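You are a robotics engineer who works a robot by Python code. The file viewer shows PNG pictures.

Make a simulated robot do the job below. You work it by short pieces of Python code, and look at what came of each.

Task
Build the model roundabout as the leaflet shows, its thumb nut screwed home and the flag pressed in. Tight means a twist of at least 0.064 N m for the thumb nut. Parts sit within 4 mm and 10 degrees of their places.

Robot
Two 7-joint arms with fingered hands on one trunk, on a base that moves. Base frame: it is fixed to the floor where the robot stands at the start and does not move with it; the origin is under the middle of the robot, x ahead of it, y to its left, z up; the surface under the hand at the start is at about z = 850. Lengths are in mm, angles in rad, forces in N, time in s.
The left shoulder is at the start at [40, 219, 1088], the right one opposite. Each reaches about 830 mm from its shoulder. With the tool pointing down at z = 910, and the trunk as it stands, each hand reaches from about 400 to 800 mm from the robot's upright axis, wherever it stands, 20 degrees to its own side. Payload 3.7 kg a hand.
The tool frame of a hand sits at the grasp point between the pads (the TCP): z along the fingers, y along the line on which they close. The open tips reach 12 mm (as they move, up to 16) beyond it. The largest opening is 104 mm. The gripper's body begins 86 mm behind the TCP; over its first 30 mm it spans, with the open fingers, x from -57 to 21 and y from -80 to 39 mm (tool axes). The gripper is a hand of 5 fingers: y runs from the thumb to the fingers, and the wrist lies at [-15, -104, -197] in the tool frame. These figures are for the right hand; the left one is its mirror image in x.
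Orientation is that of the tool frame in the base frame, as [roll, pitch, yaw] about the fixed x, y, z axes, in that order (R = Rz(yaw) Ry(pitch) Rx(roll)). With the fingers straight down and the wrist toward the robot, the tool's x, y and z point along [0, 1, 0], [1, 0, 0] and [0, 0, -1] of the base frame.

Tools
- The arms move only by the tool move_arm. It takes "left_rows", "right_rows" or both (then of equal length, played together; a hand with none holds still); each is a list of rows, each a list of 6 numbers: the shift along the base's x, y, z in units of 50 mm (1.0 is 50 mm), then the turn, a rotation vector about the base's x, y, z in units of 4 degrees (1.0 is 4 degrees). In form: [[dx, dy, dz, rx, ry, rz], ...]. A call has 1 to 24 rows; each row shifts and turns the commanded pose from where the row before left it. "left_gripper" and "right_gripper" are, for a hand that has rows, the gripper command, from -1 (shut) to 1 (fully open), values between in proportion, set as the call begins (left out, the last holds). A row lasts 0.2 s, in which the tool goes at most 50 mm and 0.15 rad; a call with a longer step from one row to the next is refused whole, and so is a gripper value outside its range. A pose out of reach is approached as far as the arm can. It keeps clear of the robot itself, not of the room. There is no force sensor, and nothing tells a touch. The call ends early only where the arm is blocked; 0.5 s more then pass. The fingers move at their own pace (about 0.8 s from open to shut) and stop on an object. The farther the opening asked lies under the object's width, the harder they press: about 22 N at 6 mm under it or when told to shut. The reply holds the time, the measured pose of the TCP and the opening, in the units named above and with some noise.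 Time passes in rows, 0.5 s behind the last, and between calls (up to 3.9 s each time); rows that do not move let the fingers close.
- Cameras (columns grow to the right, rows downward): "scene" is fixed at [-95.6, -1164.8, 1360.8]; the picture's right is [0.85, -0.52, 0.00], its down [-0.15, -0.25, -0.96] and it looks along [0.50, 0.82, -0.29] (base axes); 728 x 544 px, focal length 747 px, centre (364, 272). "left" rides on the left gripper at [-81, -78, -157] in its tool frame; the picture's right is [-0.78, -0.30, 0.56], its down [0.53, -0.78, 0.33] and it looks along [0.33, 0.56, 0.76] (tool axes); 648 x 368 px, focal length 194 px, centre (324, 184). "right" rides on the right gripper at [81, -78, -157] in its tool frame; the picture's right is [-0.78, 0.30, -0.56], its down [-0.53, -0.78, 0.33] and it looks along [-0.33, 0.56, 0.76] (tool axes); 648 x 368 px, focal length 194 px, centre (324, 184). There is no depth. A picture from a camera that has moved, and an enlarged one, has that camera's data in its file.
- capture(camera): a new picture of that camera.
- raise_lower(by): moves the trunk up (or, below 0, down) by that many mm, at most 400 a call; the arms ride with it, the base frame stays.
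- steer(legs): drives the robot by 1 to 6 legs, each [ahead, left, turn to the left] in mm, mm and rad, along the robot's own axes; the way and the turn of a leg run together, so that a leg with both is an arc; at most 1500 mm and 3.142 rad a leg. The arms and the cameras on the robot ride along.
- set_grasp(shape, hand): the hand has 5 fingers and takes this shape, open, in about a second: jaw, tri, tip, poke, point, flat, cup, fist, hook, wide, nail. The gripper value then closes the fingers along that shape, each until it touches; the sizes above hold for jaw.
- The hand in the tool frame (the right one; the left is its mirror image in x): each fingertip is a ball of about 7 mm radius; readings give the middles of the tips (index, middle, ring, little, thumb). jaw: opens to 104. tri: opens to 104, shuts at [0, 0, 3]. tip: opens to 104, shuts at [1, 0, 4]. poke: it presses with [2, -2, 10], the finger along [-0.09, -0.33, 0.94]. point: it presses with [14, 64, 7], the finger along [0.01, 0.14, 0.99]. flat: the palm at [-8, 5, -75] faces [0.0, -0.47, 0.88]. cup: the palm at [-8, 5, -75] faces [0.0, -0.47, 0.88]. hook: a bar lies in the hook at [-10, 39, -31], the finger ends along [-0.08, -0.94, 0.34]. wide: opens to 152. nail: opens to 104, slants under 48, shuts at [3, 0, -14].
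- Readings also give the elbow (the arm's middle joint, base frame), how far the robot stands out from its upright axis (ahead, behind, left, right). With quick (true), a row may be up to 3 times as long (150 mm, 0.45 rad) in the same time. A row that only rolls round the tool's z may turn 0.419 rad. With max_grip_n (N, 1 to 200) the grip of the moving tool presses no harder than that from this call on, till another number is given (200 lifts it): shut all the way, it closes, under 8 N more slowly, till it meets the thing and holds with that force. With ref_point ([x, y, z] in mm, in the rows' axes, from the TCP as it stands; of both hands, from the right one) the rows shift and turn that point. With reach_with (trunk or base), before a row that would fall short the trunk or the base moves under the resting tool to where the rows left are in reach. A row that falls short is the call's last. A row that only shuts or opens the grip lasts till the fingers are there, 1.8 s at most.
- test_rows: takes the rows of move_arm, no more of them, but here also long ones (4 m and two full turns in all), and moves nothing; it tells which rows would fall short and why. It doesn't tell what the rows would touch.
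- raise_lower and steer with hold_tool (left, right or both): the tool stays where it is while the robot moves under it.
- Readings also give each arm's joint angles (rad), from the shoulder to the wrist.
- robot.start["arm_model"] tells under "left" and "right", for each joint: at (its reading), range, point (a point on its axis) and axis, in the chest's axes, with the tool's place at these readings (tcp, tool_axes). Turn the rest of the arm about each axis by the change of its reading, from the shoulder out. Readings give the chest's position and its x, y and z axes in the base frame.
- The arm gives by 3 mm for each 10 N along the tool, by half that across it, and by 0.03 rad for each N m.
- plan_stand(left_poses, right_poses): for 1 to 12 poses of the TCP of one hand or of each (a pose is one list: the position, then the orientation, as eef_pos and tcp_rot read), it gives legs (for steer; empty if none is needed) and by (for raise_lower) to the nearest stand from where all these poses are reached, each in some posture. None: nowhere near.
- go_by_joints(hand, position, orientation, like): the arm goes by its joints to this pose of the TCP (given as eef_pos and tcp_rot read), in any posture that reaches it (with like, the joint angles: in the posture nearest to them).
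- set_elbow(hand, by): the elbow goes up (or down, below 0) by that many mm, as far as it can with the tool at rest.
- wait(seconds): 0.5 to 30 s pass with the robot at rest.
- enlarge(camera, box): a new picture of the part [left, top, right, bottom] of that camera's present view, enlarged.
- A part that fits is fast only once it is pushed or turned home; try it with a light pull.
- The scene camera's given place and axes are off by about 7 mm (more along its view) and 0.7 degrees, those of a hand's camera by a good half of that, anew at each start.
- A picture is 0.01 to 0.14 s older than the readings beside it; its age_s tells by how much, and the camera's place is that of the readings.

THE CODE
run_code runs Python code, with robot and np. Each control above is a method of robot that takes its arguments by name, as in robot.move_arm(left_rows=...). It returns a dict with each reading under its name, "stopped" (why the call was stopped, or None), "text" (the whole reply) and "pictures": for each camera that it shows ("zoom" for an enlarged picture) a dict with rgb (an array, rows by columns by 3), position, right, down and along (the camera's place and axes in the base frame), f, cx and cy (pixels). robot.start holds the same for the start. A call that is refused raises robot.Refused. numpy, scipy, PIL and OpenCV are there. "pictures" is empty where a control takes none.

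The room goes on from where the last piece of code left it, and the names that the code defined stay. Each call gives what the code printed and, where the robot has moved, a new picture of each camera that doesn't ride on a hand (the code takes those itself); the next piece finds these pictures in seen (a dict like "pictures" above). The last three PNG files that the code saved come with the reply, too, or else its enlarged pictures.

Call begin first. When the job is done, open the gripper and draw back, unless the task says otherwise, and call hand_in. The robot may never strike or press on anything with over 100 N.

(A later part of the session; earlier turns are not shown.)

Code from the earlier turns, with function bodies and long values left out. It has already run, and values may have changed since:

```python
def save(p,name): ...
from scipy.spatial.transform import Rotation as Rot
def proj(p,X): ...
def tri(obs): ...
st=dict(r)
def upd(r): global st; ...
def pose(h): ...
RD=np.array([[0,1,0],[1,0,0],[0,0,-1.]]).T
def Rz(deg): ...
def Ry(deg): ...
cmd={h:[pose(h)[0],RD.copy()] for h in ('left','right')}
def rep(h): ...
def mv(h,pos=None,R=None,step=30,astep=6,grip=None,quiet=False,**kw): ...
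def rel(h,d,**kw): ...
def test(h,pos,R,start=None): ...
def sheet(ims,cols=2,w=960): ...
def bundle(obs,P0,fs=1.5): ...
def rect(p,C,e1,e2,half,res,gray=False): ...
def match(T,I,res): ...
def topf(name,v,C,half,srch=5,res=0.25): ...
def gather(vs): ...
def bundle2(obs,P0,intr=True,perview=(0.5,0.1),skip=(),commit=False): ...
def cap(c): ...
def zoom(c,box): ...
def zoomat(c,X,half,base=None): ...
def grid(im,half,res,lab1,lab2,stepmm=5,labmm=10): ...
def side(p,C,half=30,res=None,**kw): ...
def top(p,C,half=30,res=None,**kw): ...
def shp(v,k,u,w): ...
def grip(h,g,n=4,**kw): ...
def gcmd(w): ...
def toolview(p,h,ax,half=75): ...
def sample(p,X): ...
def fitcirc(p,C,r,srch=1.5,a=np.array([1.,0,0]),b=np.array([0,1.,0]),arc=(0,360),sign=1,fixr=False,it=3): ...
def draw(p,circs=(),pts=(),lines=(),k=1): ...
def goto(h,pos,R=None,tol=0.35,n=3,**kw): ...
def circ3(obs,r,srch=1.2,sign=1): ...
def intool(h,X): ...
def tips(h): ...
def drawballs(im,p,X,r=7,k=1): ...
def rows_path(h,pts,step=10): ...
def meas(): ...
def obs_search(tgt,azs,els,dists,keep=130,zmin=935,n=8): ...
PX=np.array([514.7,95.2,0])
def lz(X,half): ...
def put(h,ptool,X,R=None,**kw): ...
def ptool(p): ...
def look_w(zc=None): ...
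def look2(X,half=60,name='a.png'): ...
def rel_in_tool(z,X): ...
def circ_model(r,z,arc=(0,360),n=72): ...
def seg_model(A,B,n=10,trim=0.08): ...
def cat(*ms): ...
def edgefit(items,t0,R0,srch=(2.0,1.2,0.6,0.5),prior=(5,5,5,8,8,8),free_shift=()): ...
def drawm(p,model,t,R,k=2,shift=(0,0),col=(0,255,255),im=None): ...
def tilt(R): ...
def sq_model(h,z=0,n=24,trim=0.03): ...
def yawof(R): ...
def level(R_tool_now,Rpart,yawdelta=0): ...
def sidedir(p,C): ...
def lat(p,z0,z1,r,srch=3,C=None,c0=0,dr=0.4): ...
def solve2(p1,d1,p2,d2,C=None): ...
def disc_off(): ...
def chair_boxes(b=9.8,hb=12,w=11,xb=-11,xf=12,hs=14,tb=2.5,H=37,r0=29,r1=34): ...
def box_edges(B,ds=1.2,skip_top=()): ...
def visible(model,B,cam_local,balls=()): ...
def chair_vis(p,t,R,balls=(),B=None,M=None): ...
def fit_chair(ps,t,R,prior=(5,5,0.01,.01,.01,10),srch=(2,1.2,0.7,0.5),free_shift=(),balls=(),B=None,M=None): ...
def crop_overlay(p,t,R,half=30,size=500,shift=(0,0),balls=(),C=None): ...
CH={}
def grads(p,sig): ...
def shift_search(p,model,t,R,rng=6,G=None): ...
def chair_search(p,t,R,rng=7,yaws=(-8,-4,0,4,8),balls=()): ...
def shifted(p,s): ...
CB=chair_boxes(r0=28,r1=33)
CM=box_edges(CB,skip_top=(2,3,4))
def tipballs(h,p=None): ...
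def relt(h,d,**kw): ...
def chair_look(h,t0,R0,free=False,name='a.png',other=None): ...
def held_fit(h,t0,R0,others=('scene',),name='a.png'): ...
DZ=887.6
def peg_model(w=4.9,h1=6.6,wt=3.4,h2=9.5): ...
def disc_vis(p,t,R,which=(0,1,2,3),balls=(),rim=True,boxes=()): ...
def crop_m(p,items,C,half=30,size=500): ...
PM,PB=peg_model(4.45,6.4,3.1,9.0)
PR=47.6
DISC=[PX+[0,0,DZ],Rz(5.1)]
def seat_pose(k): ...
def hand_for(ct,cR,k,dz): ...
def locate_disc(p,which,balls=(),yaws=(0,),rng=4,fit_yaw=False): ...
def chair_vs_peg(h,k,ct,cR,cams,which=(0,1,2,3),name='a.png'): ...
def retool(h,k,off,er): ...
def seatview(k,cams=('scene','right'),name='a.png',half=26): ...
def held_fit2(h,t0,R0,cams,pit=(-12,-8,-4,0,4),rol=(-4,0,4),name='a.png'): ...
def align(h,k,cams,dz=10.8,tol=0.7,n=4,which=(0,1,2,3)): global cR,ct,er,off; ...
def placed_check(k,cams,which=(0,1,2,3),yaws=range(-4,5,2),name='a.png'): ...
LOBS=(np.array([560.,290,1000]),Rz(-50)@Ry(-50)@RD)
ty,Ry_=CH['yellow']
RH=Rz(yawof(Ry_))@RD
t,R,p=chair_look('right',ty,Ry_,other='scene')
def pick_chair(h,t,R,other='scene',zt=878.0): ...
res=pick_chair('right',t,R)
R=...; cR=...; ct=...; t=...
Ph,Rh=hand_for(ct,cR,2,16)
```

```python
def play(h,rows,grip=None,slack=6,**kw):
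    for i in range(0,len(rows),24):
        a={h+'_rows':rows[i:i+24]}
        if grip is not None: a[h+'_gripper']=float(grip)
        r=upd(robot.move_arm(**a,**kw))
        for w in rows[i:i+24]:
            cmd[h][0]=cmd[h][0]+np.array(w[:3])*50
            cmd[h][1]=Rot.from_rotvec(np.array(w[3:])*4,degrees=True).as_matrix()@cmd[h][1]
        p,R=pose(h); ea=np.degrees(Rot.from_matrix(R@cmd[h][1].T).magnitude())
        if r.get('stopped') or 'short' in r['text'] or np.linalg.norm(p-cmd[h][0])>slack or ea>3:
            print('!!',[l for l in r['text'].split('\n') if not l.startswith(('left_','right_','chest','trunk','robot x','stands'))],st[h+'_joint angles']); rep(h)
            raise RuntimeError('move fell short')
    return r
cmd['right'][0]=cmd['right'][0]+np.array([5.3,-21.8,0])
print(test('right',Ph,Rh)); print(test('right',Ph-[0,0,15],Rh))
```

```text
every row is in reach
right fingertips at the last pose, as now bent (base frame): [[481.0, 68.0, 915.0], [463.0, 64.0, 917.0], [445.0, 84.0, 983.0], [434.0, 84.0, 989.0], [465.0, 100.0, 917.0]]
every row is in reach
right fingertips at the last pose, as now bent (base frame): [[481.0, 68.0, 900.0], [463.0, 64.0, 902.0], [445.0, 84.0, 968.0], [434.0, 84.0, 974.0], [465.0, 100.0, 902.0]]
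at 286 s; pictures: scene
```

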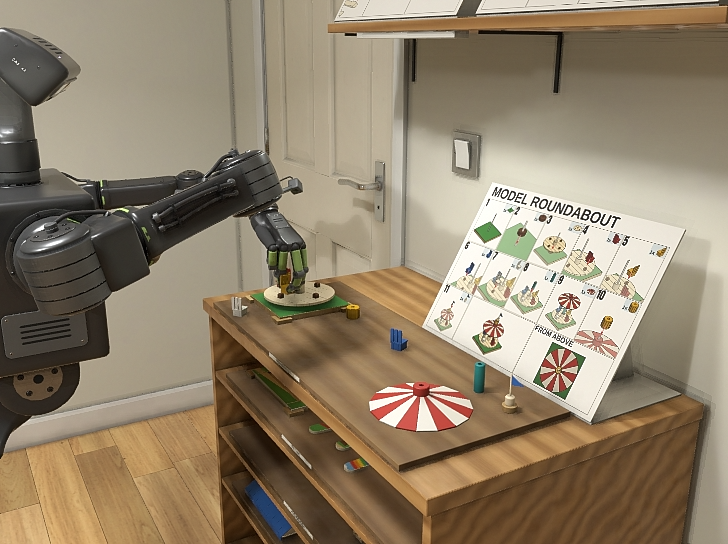

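```python
rel('right',[0,0,20],step=10)
r=upd(robot.raise_lower(by=90,hold_tool='both')); print(r['text']); rep('right'); rep('left')
```

```text
right t 286.7 pos [473.7  60.6 940.9] err [-1.06 -0.1   1.04] roterr [0.16 0.13 0.03] w 18.6
time: 288.8
left_eef_pos: [559.8, 292.4, 998.6]
left_tcp_rot: [2.273, 0.0, 0.699]
left_grip_width: 0.0
left_shape: fist
left_fingertips: [[-4.8, -4.6, -57.6], [10.2, -7.2, -57.0], [25.0, -10.2, -62.5], [37.3, -9.6, -67.2], [-19.3, 17.6, -19.4]]
left_joint angles: [0.695, 1.164, -0.798, 1.478, 2.855, -0.67, -1.639]
left_elbow: [137.1, 502.0, 1080.2]
right_eef_pos: [475.1, 59.8, 939.5]
right_tcp_rot: [3.13, 0.038, 0.206]
right_grip_width: 18.6
right_shape: tri
right_fingertips: [[8.7, 16.3, 3.6], [-8.8, 16.7, 3.2], [-25.2, -5.4, -62.1], [-36.2, -7.6, -68.4], [0.1, -17.6, 3.2]]
right_joint angles: [1.698, -0.314, -1.934, 0.998, -1.545, 1.892, -0.552]
right_elbow: [336.6, -102.7, 1207.6]
trunk travel left (down, up): [-416.0, 55.0]
robot x, y, heading: [-3.7, 1.1, -0.002]
stands out: [589.0, 333.0, 575.0, 284.0]
chest position: [2.5, 3.3, 1177.3]
chest axes: [[1.0, 0.0, -0.0023], [0.0, 1.0, -0.0027], [0.0023, 0.0027, 1.0]]
right t 288.8 pos [475.1  59.8 939.5] err [ 0.34 -0.9  -0.36] roterr [0.16 0.13 0.03] w 18.6
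left t 288.8 pos [559.8 292.4 998.6] err [-0.2  2.4 -1.4] roterr [0.18 0.15 0.05] w 0.0
at 289 s; pictures: scene
```

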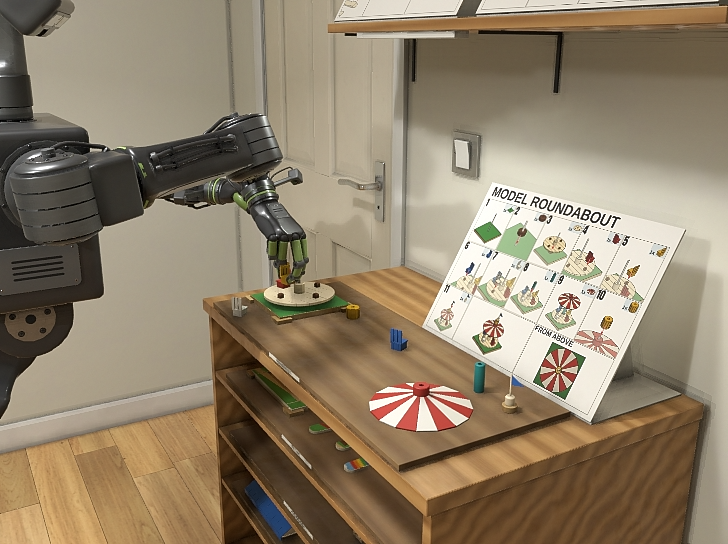

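```python
ct,cR=held_fit2('right',pose('right')[0]+pose('right')[1]@ct,pose('right')[1]@cR,('right','scene'),pit=(-4,0,4),name='b.png')
Ph,Rh=hand_for(ct,cR,2,15); print(test('right',Ph+[0,0,15],Rh).split('\n')[0])
mv('right',Ph+[0,0,15],Rh,step=8); mv('right',Ph,step=5); print(st['right_joint angles'])
off,er=chair_vs_peg('right',2,ct,cR,('right','scene','left'),which=(0,2,3)); ct,cR=retool('right',2,off,er)
ok=align('right',2,('right','scene','left'),which=(0,2,3)); print(ok)
```

```text
search 0 0 [0.02, 0.02] held chair [475.72  60.81 922.56] yaw -75.9 tilt [-0.04  1.34] q 0.87 in tool [ 1.46 -1.06 16.88]
every row is in reach
right t 289.8 pos [466.3  83.1 934.2] err [-1.38  1.13 -0.32] roterr [0.19 0.22 0.29] w 18.6
right t 290.9 pos [466.2  81.8 920.3] err [-1.48 -0.17  0.78] roterr [0.11 0.32 0.29] w 18.6
[1.539, -0.356, -1.785, 0.939, -1.787, 1.969, -0.546]
   right disc yaw 14.38 q 0.12 shift px -2.5 -2.3
   scene disc yaw 14.99 q 0.85 shift px 3.8 -0.1
   left disc yaw 15.41 q 0.44 shift px 1.1 -4.9
chair - seat [-1.54  0.67 15.49] rot [ 0.17  0.07 -0.84] q 0.63 tri [0.17, 0.26, 0.34]
   right disc yaw 14.96 q 0.12 shift px -11.9 16.3
   scene disc yaw 15.0 q 0.87 shift px 3.8 -0.1
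   left disc yaw 15.84 q 0.44 shift px 4.6 -6.1
chair - seat [ 0.78  0.13 11.68] rot [ 3.08  0.26 -1.79] q 0.57 tri [1.09, 1.06, 0.76]
   right disc yaw 15.08 q 0.13 shift px 3.1 9.8
   scene disc yaw 15.05 q 0.88 shift px 3.8 -0.2
   left disc yaw 15.54 q 0.43 shift px 5.2 -2.8
chair - seat [0.08 0.52 9.72] rot [-0.83 -0.51  0.08] q 0.59 tri [0.97, 0.89, 0.11]
True
at 292 s; pictures: scene, b.png, a.png
```

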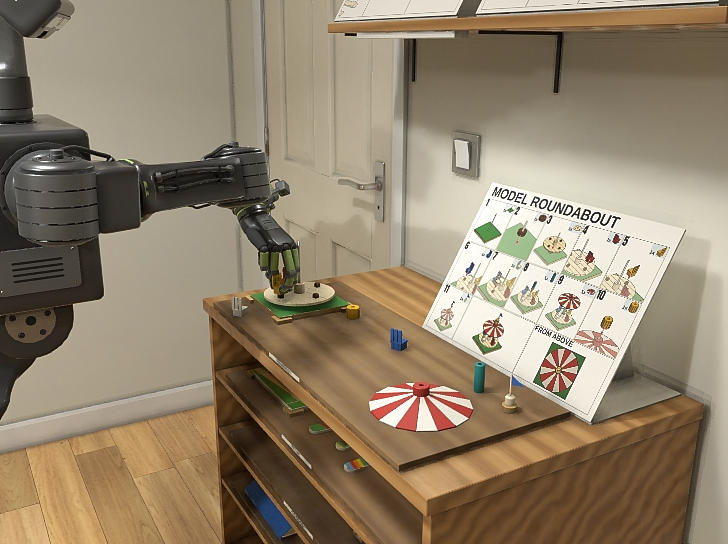

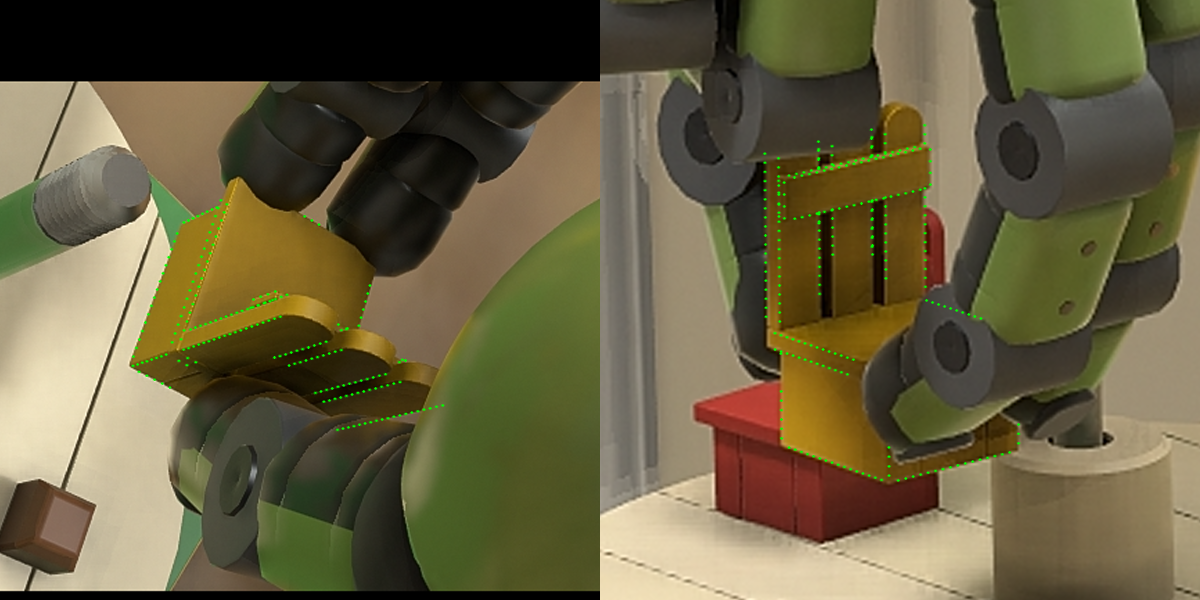

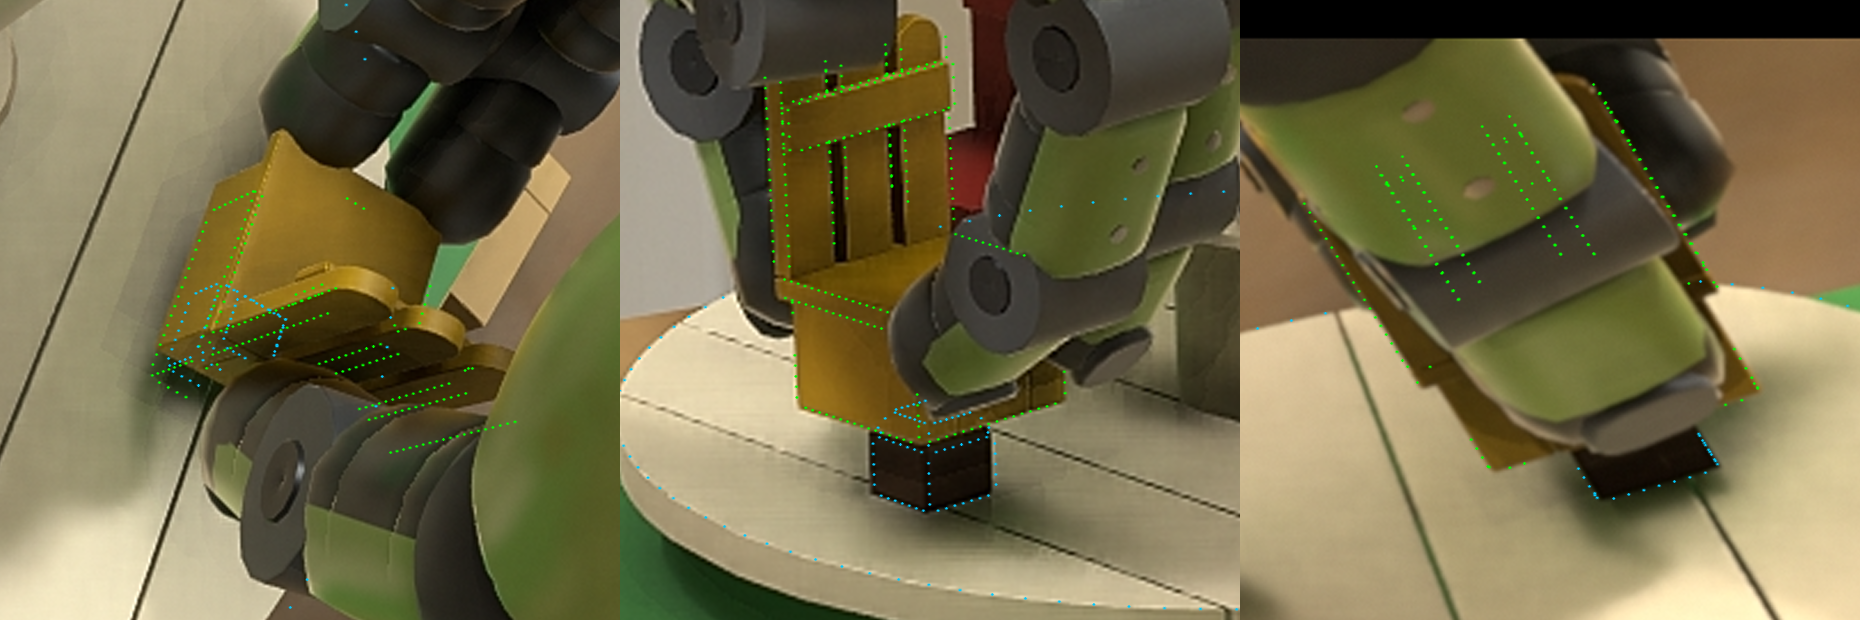

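```python
off,er=chair_vs_peg('right',2,ct,cR,('scene','left'),which=(0,2,3))
if np.linalg.norm(off[:2])<1.0:
    rel('right',[-0.3*off[0],-0.3*off[1],3.0-off[2]],step=1.2); print(st['right_fingertips'])
    seatview(2,('scene','left'),name='b.png')
```

```text
scene disc yaw 15.04 q 0.88 shift px 3.8 -0.2
   left disc yaw 15.54 q 0.42 shift px 5.2 -2.8
chair - seat [0.24 0.66 9.66] rot [-1.05 -0.54  1.58] q 0.63 tri [0.4, 0.4]
right t 293.7 pos [468.7  82.7 906.6] err [ 0.38  0.91 -0.68] roterr [ 0.1  -0.06 -0.07] w 18.6
[[8.7, 16.3, 3.6], [-8.8, 16.7, 3.2], [-25.2, -5.4, -62.1], [-36.2, -7.6, -68.4], [0.1, -17.6, 3.2]]
at 294 s; pictures: scene, a.png, b.png
```

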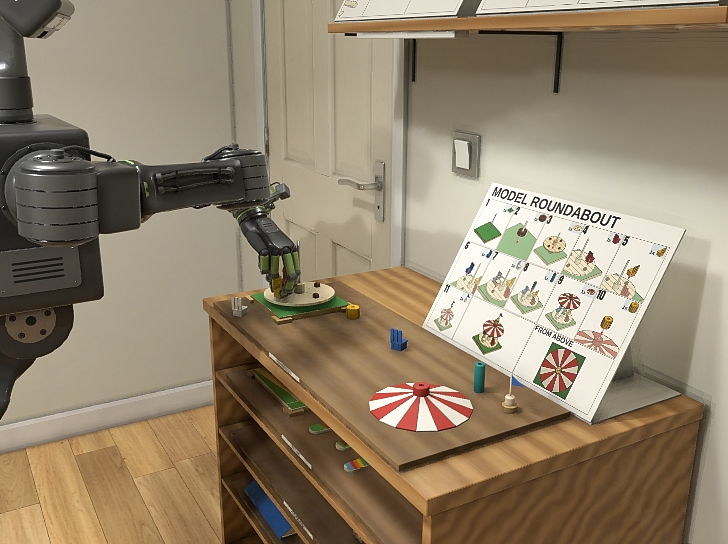

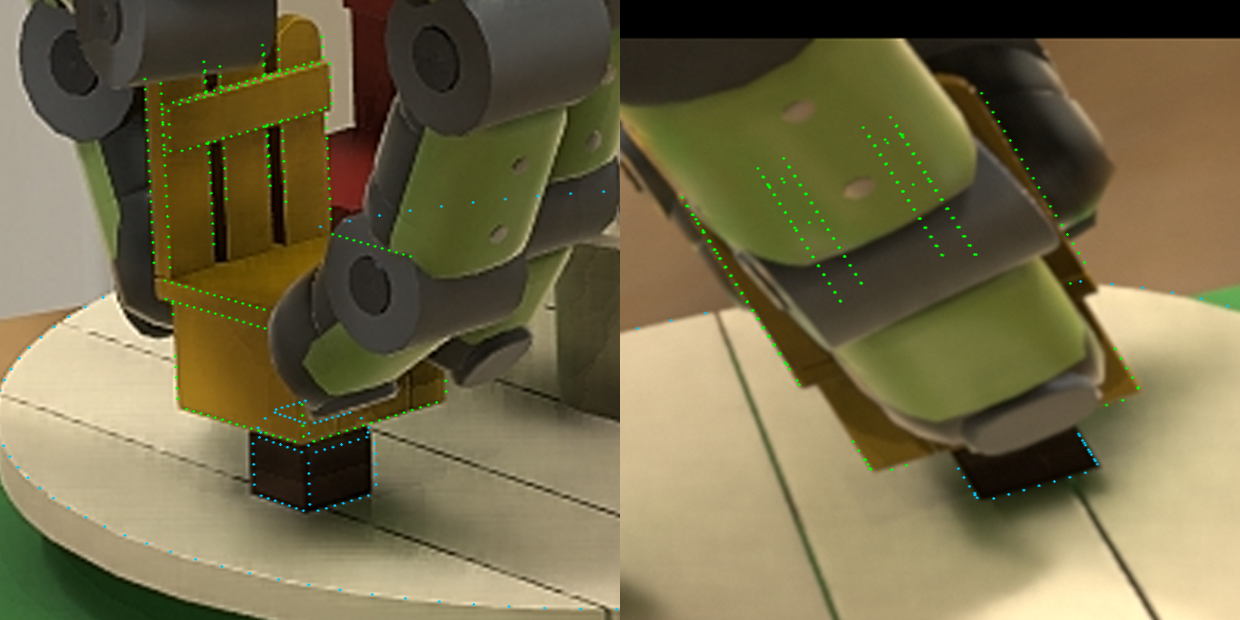

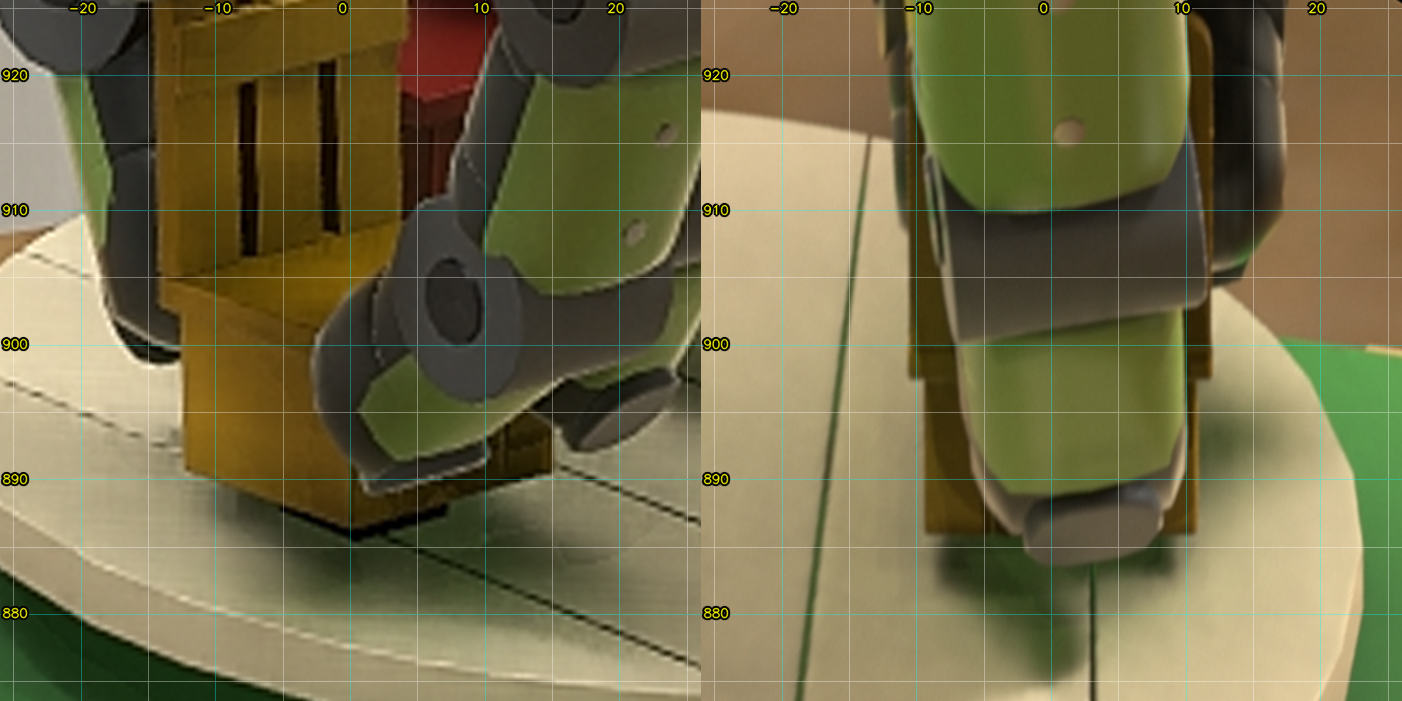

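```python
rel('right',[0,0,-2.3],step=1.2)
def release(h,ws=(24,35)):
    for w in ws: grip(h,gcmd(w),1)
    print(st[h+'_grip_width'],st[h+'_fingertips'])
release('right')
rel('right',[0,0,48],step=8)
print(test('right',[470,-60,990],Rz(-40)@RD).split('\n')[0])
mv('right',[465,-10,975],step=20); mv('right',[500,-110,990],Rz(-10)@RD)
placed_check(2,('scene','left','right'),which=(0,3))
```

```text
right t 294.3 pos [467.7  81.7 906.5] err [-0.62 -0.09  1.52] roterr [ 0.1  -0.06 -0.07] w 18.6
34.5 [[9.2, 23.8, 3.4], [-8.8, 23.9, 3.9], [-24.7, -6.6, -55.7], [-36.9, -8.8, -61.9], [0.4, -25.6, 2.8]]
right t 298.1 pos [468.4  81.  953.3] err [ 0.08 -0.79  0.32] roterr [0.26 0.03 0.04] w 34.5
every row is in reach
right t 299.6 pos [464.6  -9.9 977.1] err [-0.4  0.1  2.1] roterr [ 0.2  -0.22 -0.07] w 34.5
right t 302.5 pos [ 499.7 -111.1  991.1] err [-0.3 -1.1  1.1] roterr [0.01 0.03 0.27] w 34.5
   scene 15.33 0.94
   left 14.71 0.52
   right 15.3 0.37
disc yaw 15.3 chair - seat [-0.61 -0.09  0.23] [0.3  0.07 2.  ] 0.78
at 302 s; pictures: scene, a.png
```

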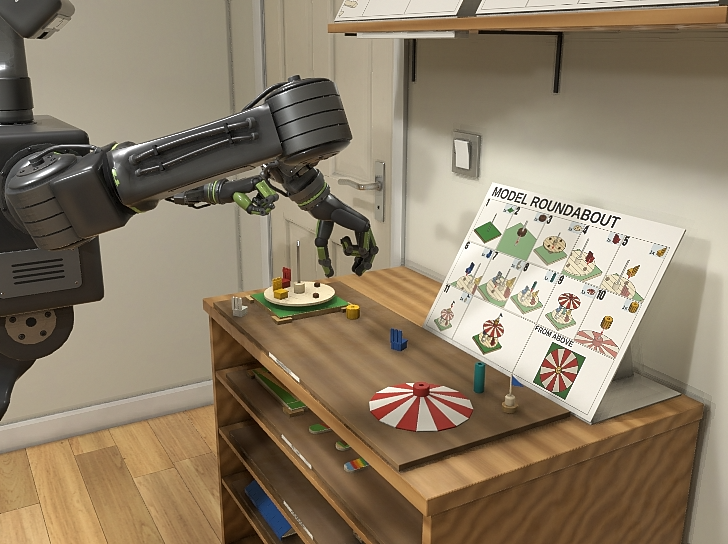

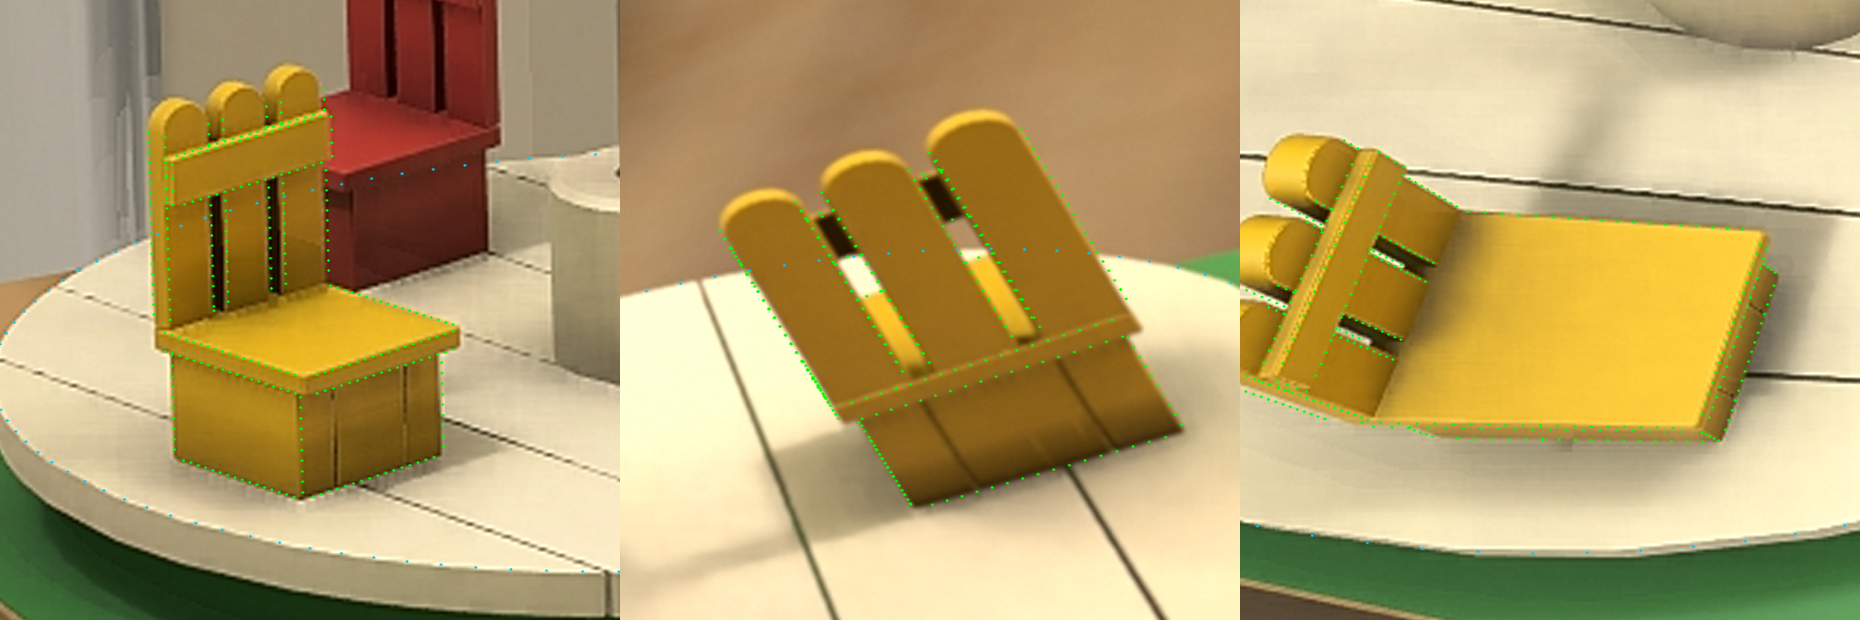

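```python
tb,Rb=CH['blue']; RH=Rz(yawof(Rb))@RD
print(test('right',[tb[0],tb[1],930],RH).split('\n')[0])
mv('right',[tb[0],tb[1],970],RH); mv('right',[tb[0],tb[1],925],RH,step=15); print(st['right_elbow'],st['right_joint angles'])
t,R,p=chair_look('right',tb,Rb,other='scene')
assert np.linalg.norm(t-tb)<4
res=pick_chair('right',t,R)
if res:
    t,R=res
    grip('right',-1,1,max_grip_n=4); grip('right',-1,3); print(st['right_grip_width'],st['right_fingertips'])
    rel('right',[0,0,40],step=8)
    ct,cR=held_fit2('right',t+[0,0,40],R,('scene','right'),pit=(-4,0,4),name='b.png')
```

```text
every row is in reach
right t 304.3 pos [ 559.8 -193.5  970.1] err [-1.69 -0.09  0.1 ] roterr [-0.05  0.39  0.1 ] w 34.5
right t 305.3 pos [ 559.7 -194.9  926.1] err [-1.79 -1.49  1.1 ] roterr [-0.05  0.39  0.1 ] w 34.5
[264.9, -440.5, 1214.4] [1.787, 0.829, -2.033, 1.698, -1.829, 0.686, -2.527]
chair [ 562.08 -192.82  860.5 ] yaw 24.1 score 3.15 0.88 in tool [ 1.58  3.94 66.  ] tips [9.2, 23.8, 3.4] [-8.8, 23.9, 3.9] [0.4, -25.6, 2.8]
chair [ 561.54 -192.9   860.5 ] yaw 24.7 score 2.79 0.91 in tool [ 0.54  0.44 31.44] tips [9.2, 23.8, 3.4] [-8.8, 23.9, 3.9] [0.4, -25.6, 2.8]
chair [ 561.96 -193.    860.5 ] yaw 24.6 score 2.49 0.96 in tool [-1.48 -0.12 20.89] tips [9.2, 23.8, 3.4] [-8.8, 23.9, 3.9] [0.4, -25.6, 2.8]
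chair [ 562.32 -192.05  860.5 ] yaw 24.7 score 2.56 0.94 in tool [ 0.49 -0.04 17.69] tips [9.2, 23.8, 3.4] [-8.8, 23.9, 3.9] [0.4, -25.6, 2.8]
17.4 [[9.2, 15.4, 4.4], [-8.3, 15.6, 4.7], [-25.3, -6.1, -62.2], [-35.2, -6.4, -66.5], [0.0, -18.4, 2.8]]
right t 312.3 pos [ 562.7 -191.2  919.2] err [-1.79  0.75  3.3 ] roterr [-0.1   0.37  0.1 ] w 17.4
search 0 0 [0.1, 0.1] held chair [ 560.96 -192.34  900.94] yaw 26.7 tilt [-0.31  0.16] q 0.78 in tool [-0.35 -1.94 18.27]
at 312 s; pictures: scene, a.png, b.png
```

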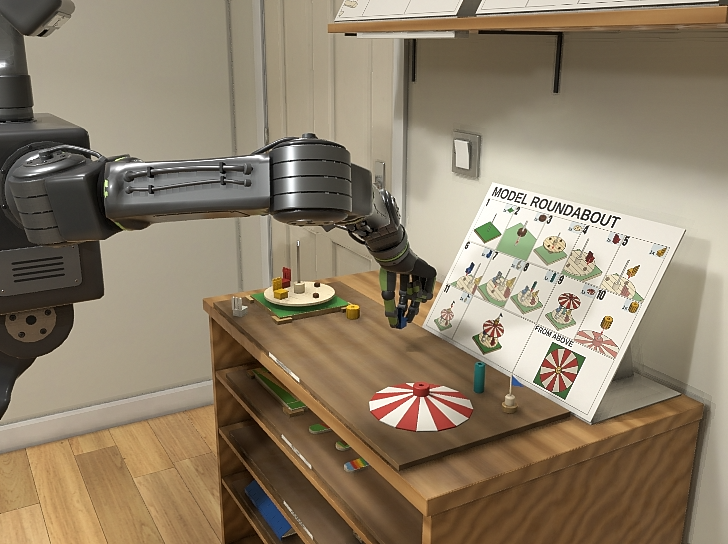

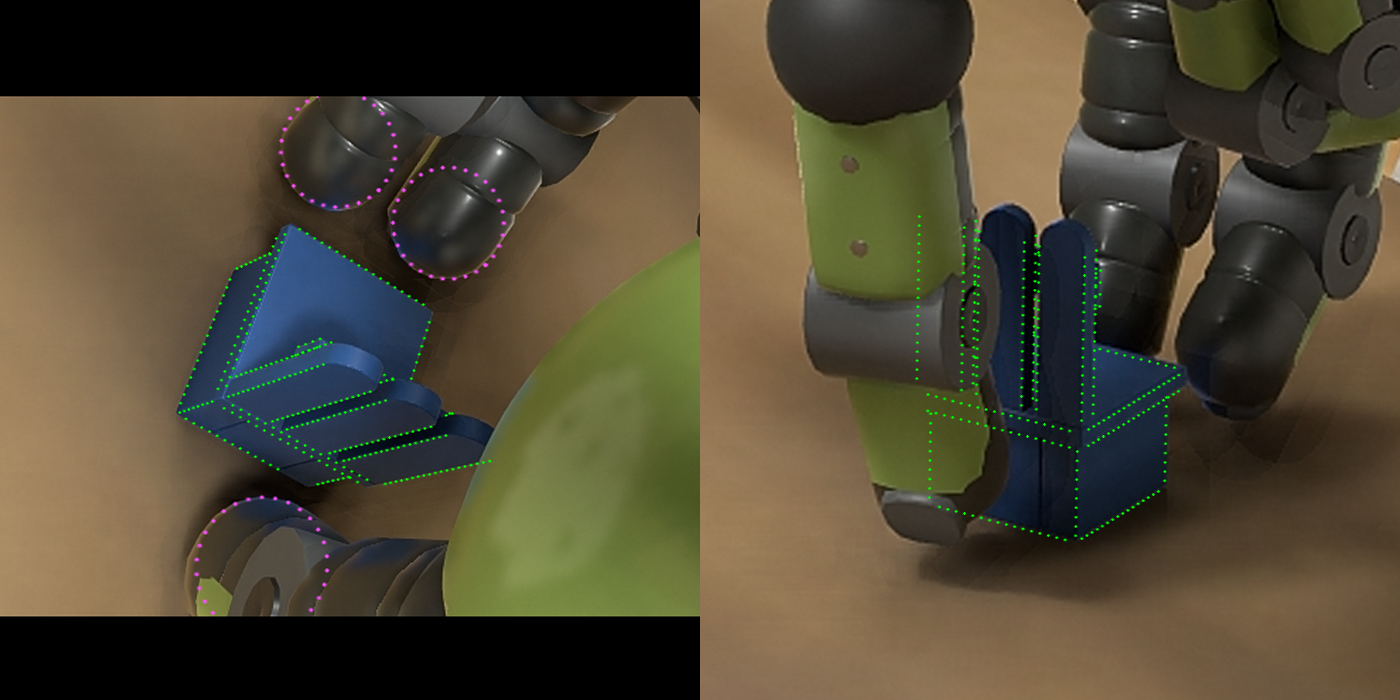

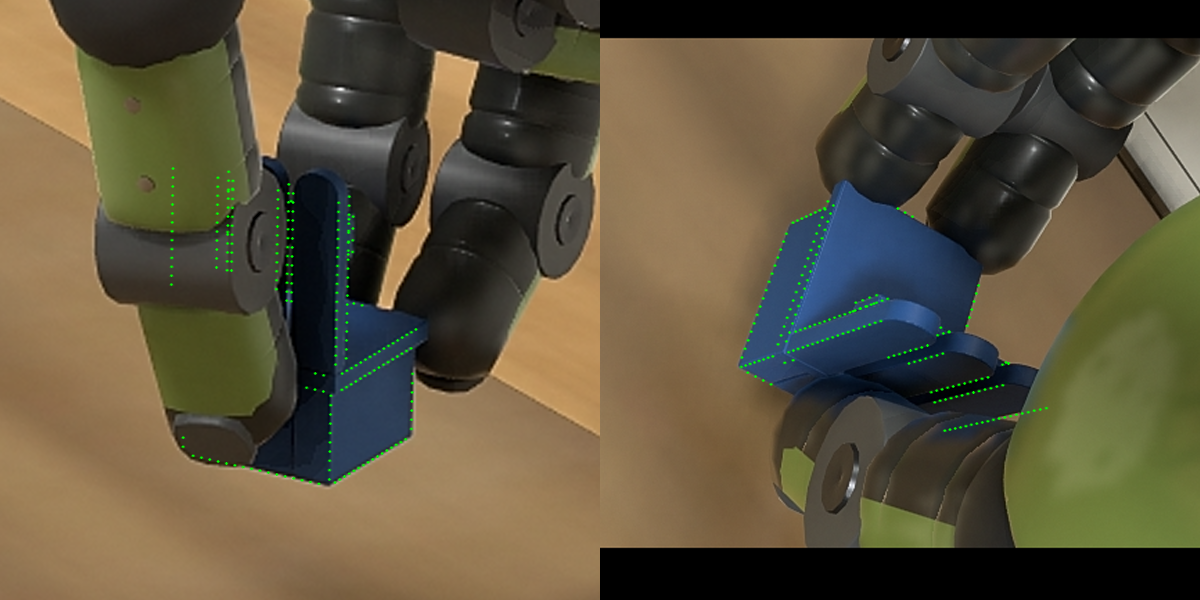

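```python
PLACED=[1,2]
def disc_vis(p,t,R,which=(0,1,2,3),balls=(),rim=True,boxes=()):
    cam=R.T@(p['position']-t); ms=[]; bl=[(R.T@(c-t),r) for c,r in balls]; B=[((-9,-9,0),(9,9,20)),((-3,-3,0),(3,3,106))]
    for k in range(4):
        Rk=Rz(90*k); o=Rk@np.array([PR,0,0])
        if k in PLACED:
            Rc=Rk@Rz(90); X,T=visible(CM,CB,Rc.T@(cam-o)); ms.append(((X@Rc.T+o)[::4],(T@Rc.T)[::4]))
            for lo,hi in (CB[0],((-10.5,-10.5,14),(-9,10.5,38))):
                a,b=Rc@np.array(lo)+o,Rc@np.array(hi)+o; B.append((np.minimum(a,b)+0.3,np.maximum(a,b)-0.3))
        elif k in which:
            X,T=visible(PM,PB,cam-o); ms.append((X+o,T))
    if rim: ms.append(circ_model(70,0,n=160))
    return visible(cat(*ms),B,cam,bl)
def chair_vs_peg(h,k,ct,cR,cams,which=(0,1,2,3),name='a.png'):
    Pt,Rt=pose(h); t=Pt+Rt@ct; R=Rt@cR; ts,Rs=seat_pose(k); bl=tipballs(h); ps=[]
    for c in cams:
        p=zoomat(c,(ts+PX+[0,0,DZ])/2+[0,0,10],75 if c==h else 55)
        hb=[(Pt+Rt@np.array(v),r) for v,r in (((0,-35,-50),22),((0,-45,-85),30),((0,30,-15),16),((0,38,-45),20))] if c==h else []
        pp,yw,q=locate_disc(p,which,bl+hb+[(t+R@[0,0,8],14)],fit_yaw=True,rng=3); ps.append(pp); print('  ',c,'disc yaw',round(yw,2),'q',round(q,2),'shift px',round(pp['cx']-p['cx'],1),round(pp['cy']-p['cy'],1))
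    o=[]
    for p in ps:
        C=t+R@[0,0,12]; s_,v=shift_search(p,chair_vis(p,t,R,bl),t,R,4); o.append((p,*(proj(p,C)+s_)))
    X,e=tri(o); t=t+X-C
    t,R,q,_=fit_chair(ps,t,R,prior=(3,3,3,4,4,4),srch=(1.0,0.7,0.5),balls=bl)
    off=t-ts; er=Rot.from_matrix(R@Rs.T).as_rotvec(degrees=True)
    print('chair - seat',off,'rot',er,'q',round(q,2),'tri',e)
    td,Rd=DISC
    save(sheet([crop_m(p,[(t+chair_vis(p,t,R,bl)[0]@R.T,(0,255,0)),(td+disc_vis(p,td,Rd,which,bl)[0]@Rd.T,(0,200,255))],ts+[0,0,20],36,620) for p in ps],len(ps),620),name)
    return off,er
Ph,Rh=hand_for(ct,cR,3,16); print(Ph,Rot.from_matrix(Rh@RD.T).as_rotvec(degrees=True)); print(test('right',Ph,Rh).split('\n')[0])
mv('right',[560,-190,960],step=20); mv('right',[Ph[0],Ph[1]-25,960],Rh,step=25); mv('right',Ph+[0,0,15],step=10); mv('right',Ph,step=5); print(st['right_elbow'],st['right_joint angles'],st['right_fingertips'])
off,er=chair_vs_peg('right',3,ct,cR,('right','scene','left'))
```

```text
[529.12  49.97 921.87] [ 0.26  0.14 12.78]
every row is in reach
right t 313.4 pos [ 559.1 -189.9  960.6] err [-0.9  0.1  0.6] roterr [-0.1   0.37  0.1 ] w 17.4
right t 315.7 pos [528.2  25.3 961.7] err [-0.92  0.33  1.7 ] roterr [0.13 0.25 0.07] w 17.4
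right t 317.0 pos [528.3  49.1 938.6] err [-0.82 -0.87  1.73] roterr [0.16 0.14 0.07] w 17.4
right t 317.8 pos [528.6  50.2 924.6] err [-0.52  0.23  2.73] roterr [0.16 0.14 0.07] w 17.4
[350.1, -257.6, 1220.9] [1.737, 0.178, -1.951, 1.604, -2.096, 1.028, -1.691] [[9.2, 15.4, 4.4], [-8.3, 15.6, 4.7], [-25.3, -6.1, -62.2], [-35.2, -6.4, -66.5], [0.0, -18.4, 2.8]]
   right disc yaw 15.21 q 0.56 shift px 3.8 0.6
   scene disc yaw 15.64 q 0.79 shift px 3.9 -0.7
   left disc yaw 15.19 q 0.45 shift px -5.8 -3.4
chair - seat [-2.3   1.51 18.54] rot [0.54 0.27 0.01] q 0.75 tri [0.06, 0.17, 0.2]
at 318 s; pictures: scene, a.png
```

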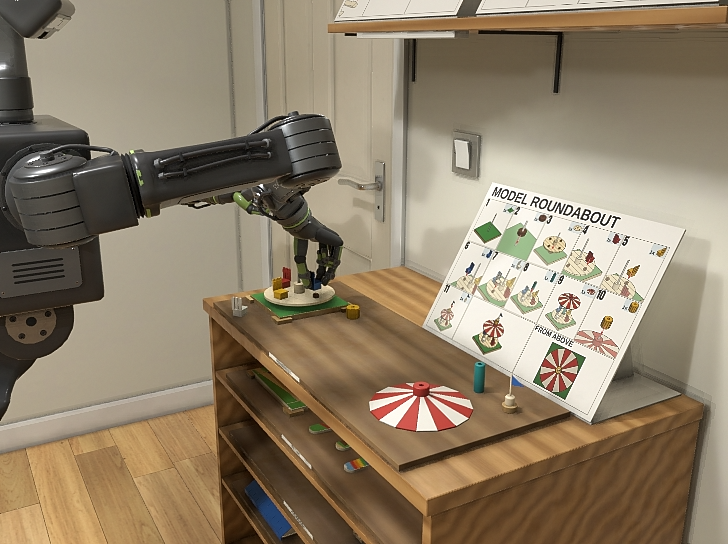

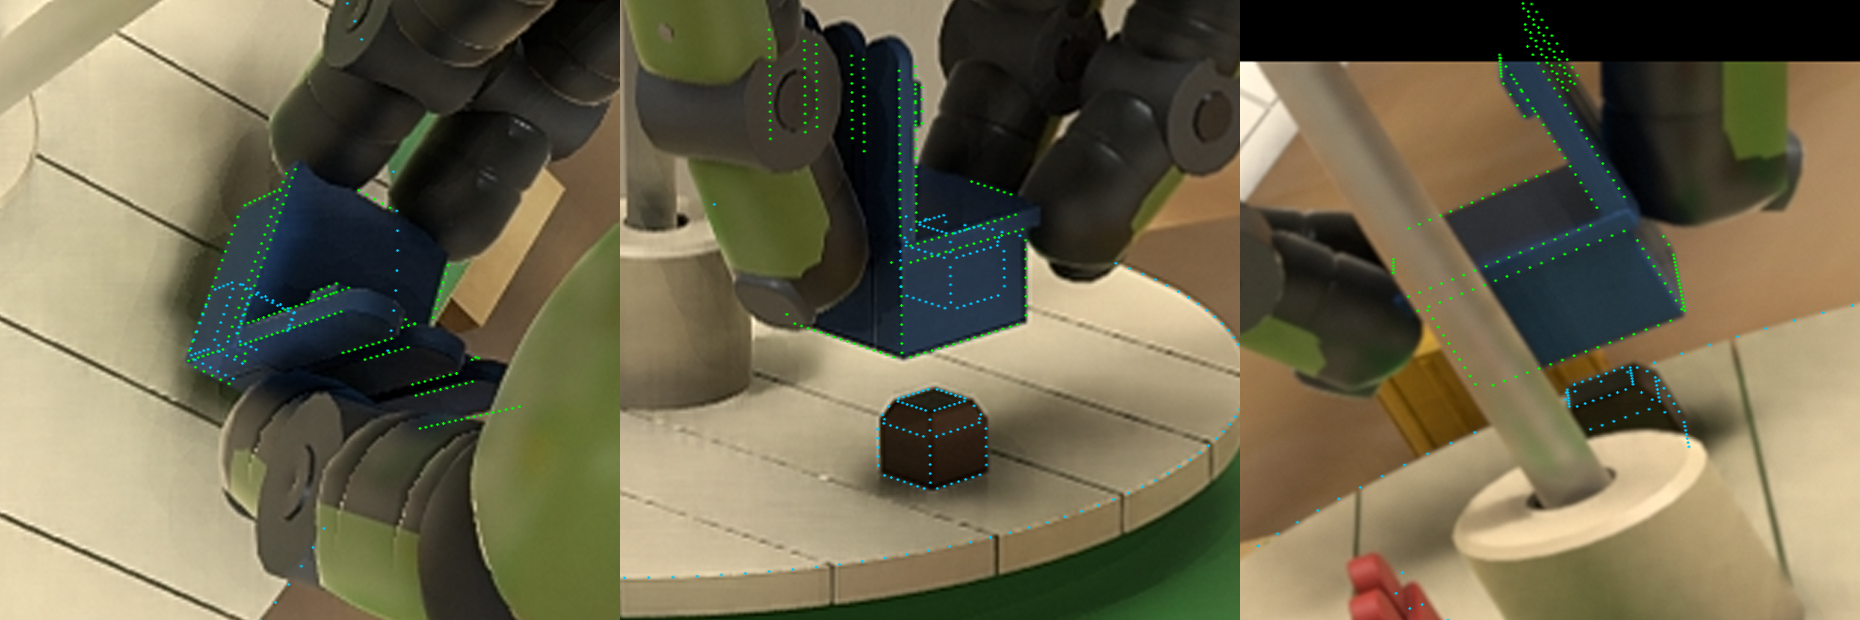

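```python
ct,cR=retool('right',3,off,er)
ok=align('right',3,('right','scene','left')); print(ok)
if ok:
    rel('right',[-0.3*off[0],-0.3*off[1],3.0-off[2]],step=1.2); print(st['right_fingertips'])
    seatview(3,('scene','left'),name='b.png')
```

```text
right disc yaw 15.15 q 0.6 shift px 0.8 -0.2
   scene disc yaw 14.42 q 0.79 shift px 4.1 -0.6
   left disc yaw 15.56 q 0.46 shift px -6.4 -3.6
chair - seat [-0.43  0.1  11.25] rot [0.09 0.18 0.13] q 0.77 tri [0.06, 0.15, 0.16]
True
right t 320.4 pos [527.5  49.8 906.6] err [-3.59  1.06  0.72] roterr [0.13 0.01 0.19] w 17.4
[[9.2, 15.4, 4.4], [-8.3, 15.6, 4.7], [-25.3, -6.1, -62.2], [-35.2, -6.4, -66.5], [0.0, -18.4, 2.8]]
at 320 s; pictures: scene, a.png, b.png
```

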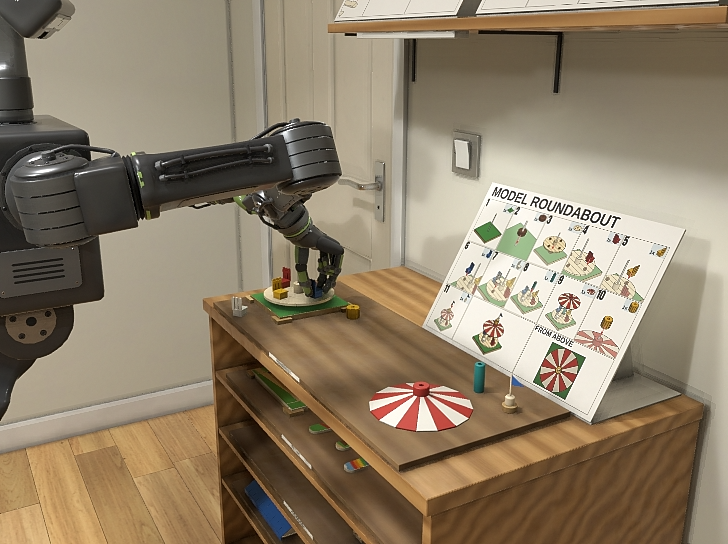

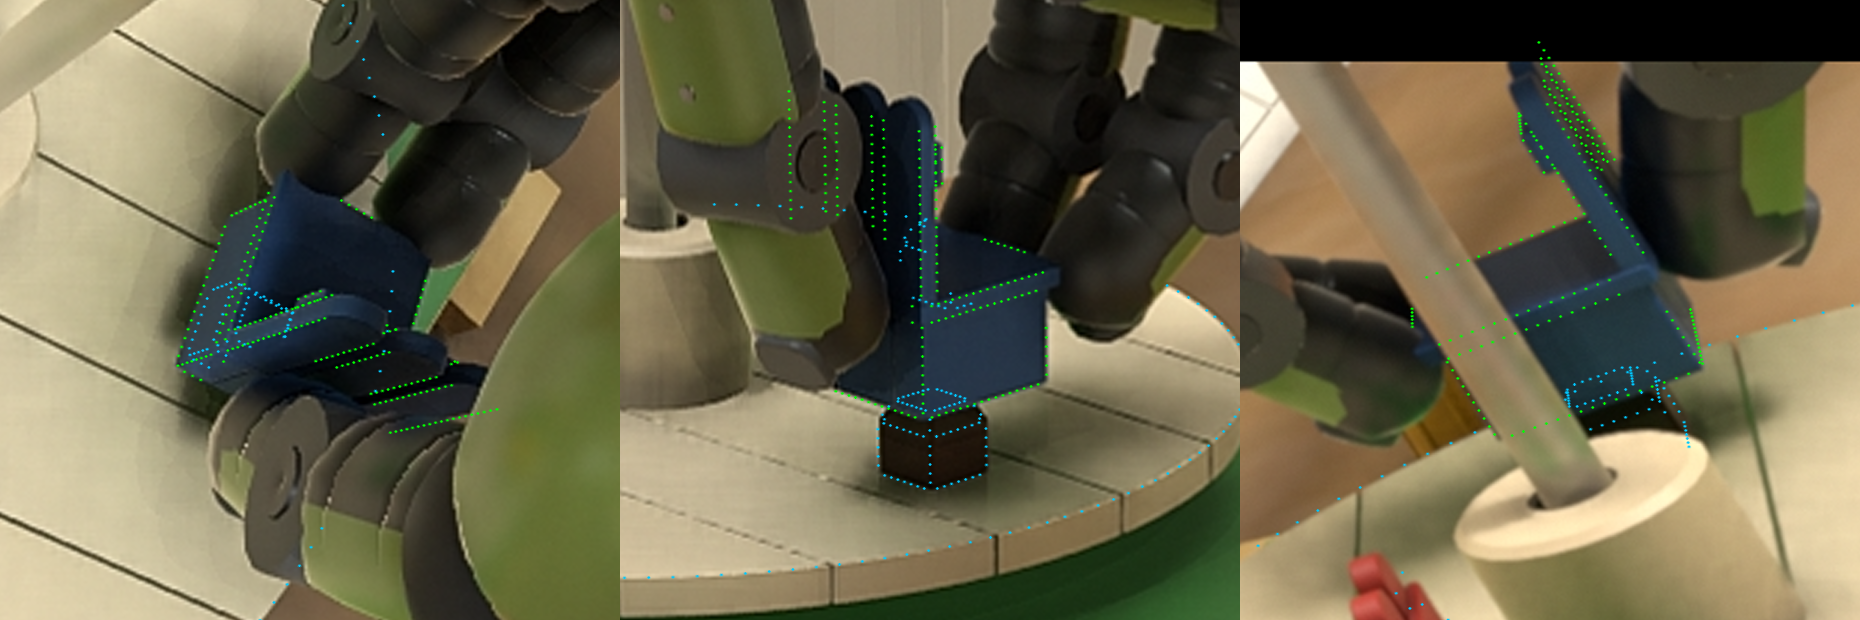

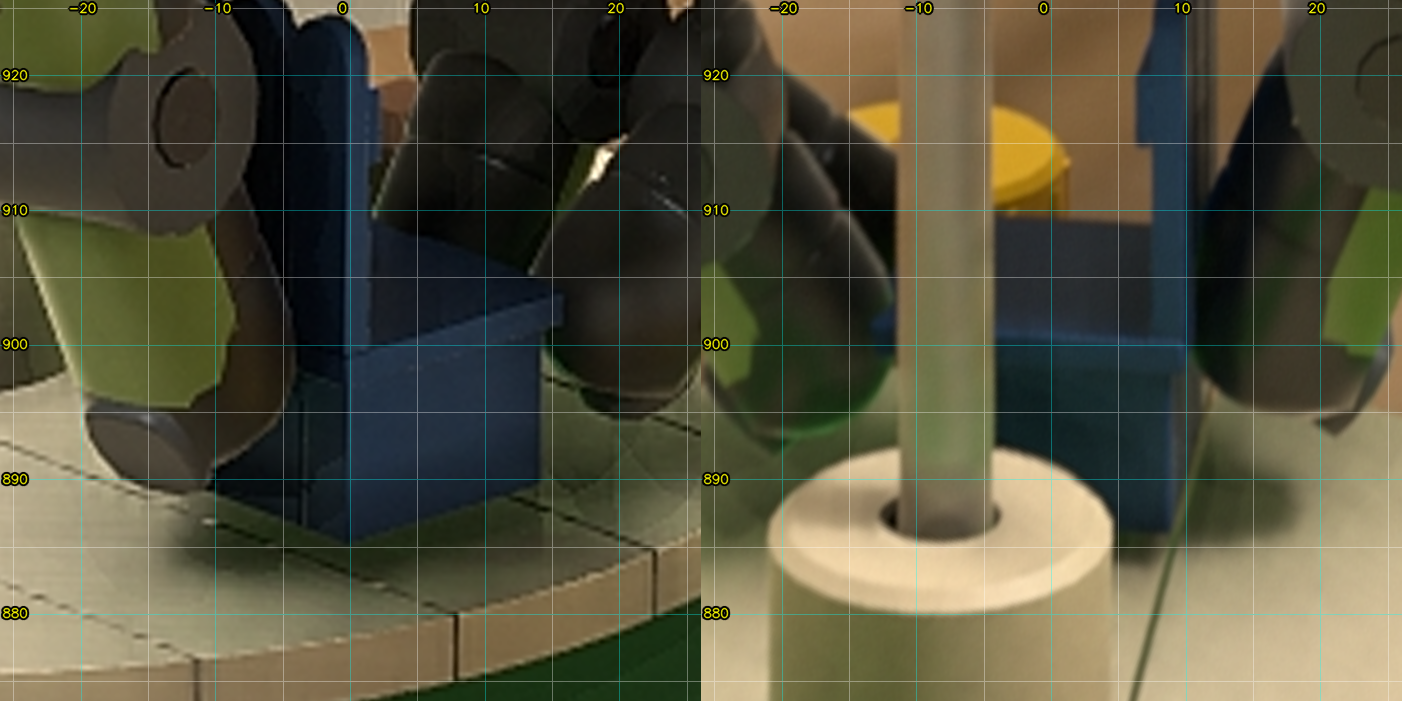

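```python
def arc_rows(h,C,deg,dstep=3,dz=0):
    n=int(np.ceil(abs(deg)/dstep)); P_=cmd[h][0].copy(); rows=[]; C=np.array([C[0],C[1],0.])
    for i in range(n):
        Q=C+Rz(deg/n)@(P_-C)+[0,0,dz/n]; rows.append([*map(float,(Q-P_)/50),0.,0.,float(deg/n/4)]); P_=Q
    return rows
rel('right',[0,0,-1.2],step=1.2)
bias=np.array([-1.5,0.5,0])   # mean landing error seen here: the arc's centre in commanded coordinates
rows=arc_rows('right',PX-bias*0.7,-85,3.6); print(len(rows),robot.test_rows(right_rows=rows)['text'].split('\n')[0])
play('right',rows[:12]); rep('right'); print(st['right_fingertips'])
play('right',rows[12:]); rep('right'); print(st['right_fingertips'],st['right_joint angles'])
DISC[1]=Rz(yawof(DISC[1])-85)
seatview(3,('scene','left'),name='b.png')
```

```text
right t 320.8 pos [530.7  49.3 905.4] err [-0.39  0.56  0.72] roterr [0.11 0.07 0.07] w 17.4
24 every row is in reach
right t 323.6 pos [495.4  50.5 905.2] err [-0.51  0.02  0.52] roterr [-0.12  0.11  0.34] w 17.4
[[9.2, 15.4, 4.4], [-8.3, 15.6, 4.7], [-25.3, -6.1, -62.2], [-35.2, -6.4, -66.5], [0.0, -18.4, 2.8]]
right t 326.4 pos [470.6  76.  904.9] err [-0.55  0.45  0.22] roterr [-0.26  0.15  0.27] w 17.4
[[9.2, 15.4, 4.4], [-8.3, 15.6, 4.7], [-25.3, -6.1, -62.2], [-35.2, -6.4, -66.5], [0.0, -18.4, 2.8]] [1.464, -0.283, -1.688, 1.056, -1.967, 1.993, -0.592]
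at 326 s; pictures: scene, b.png
```

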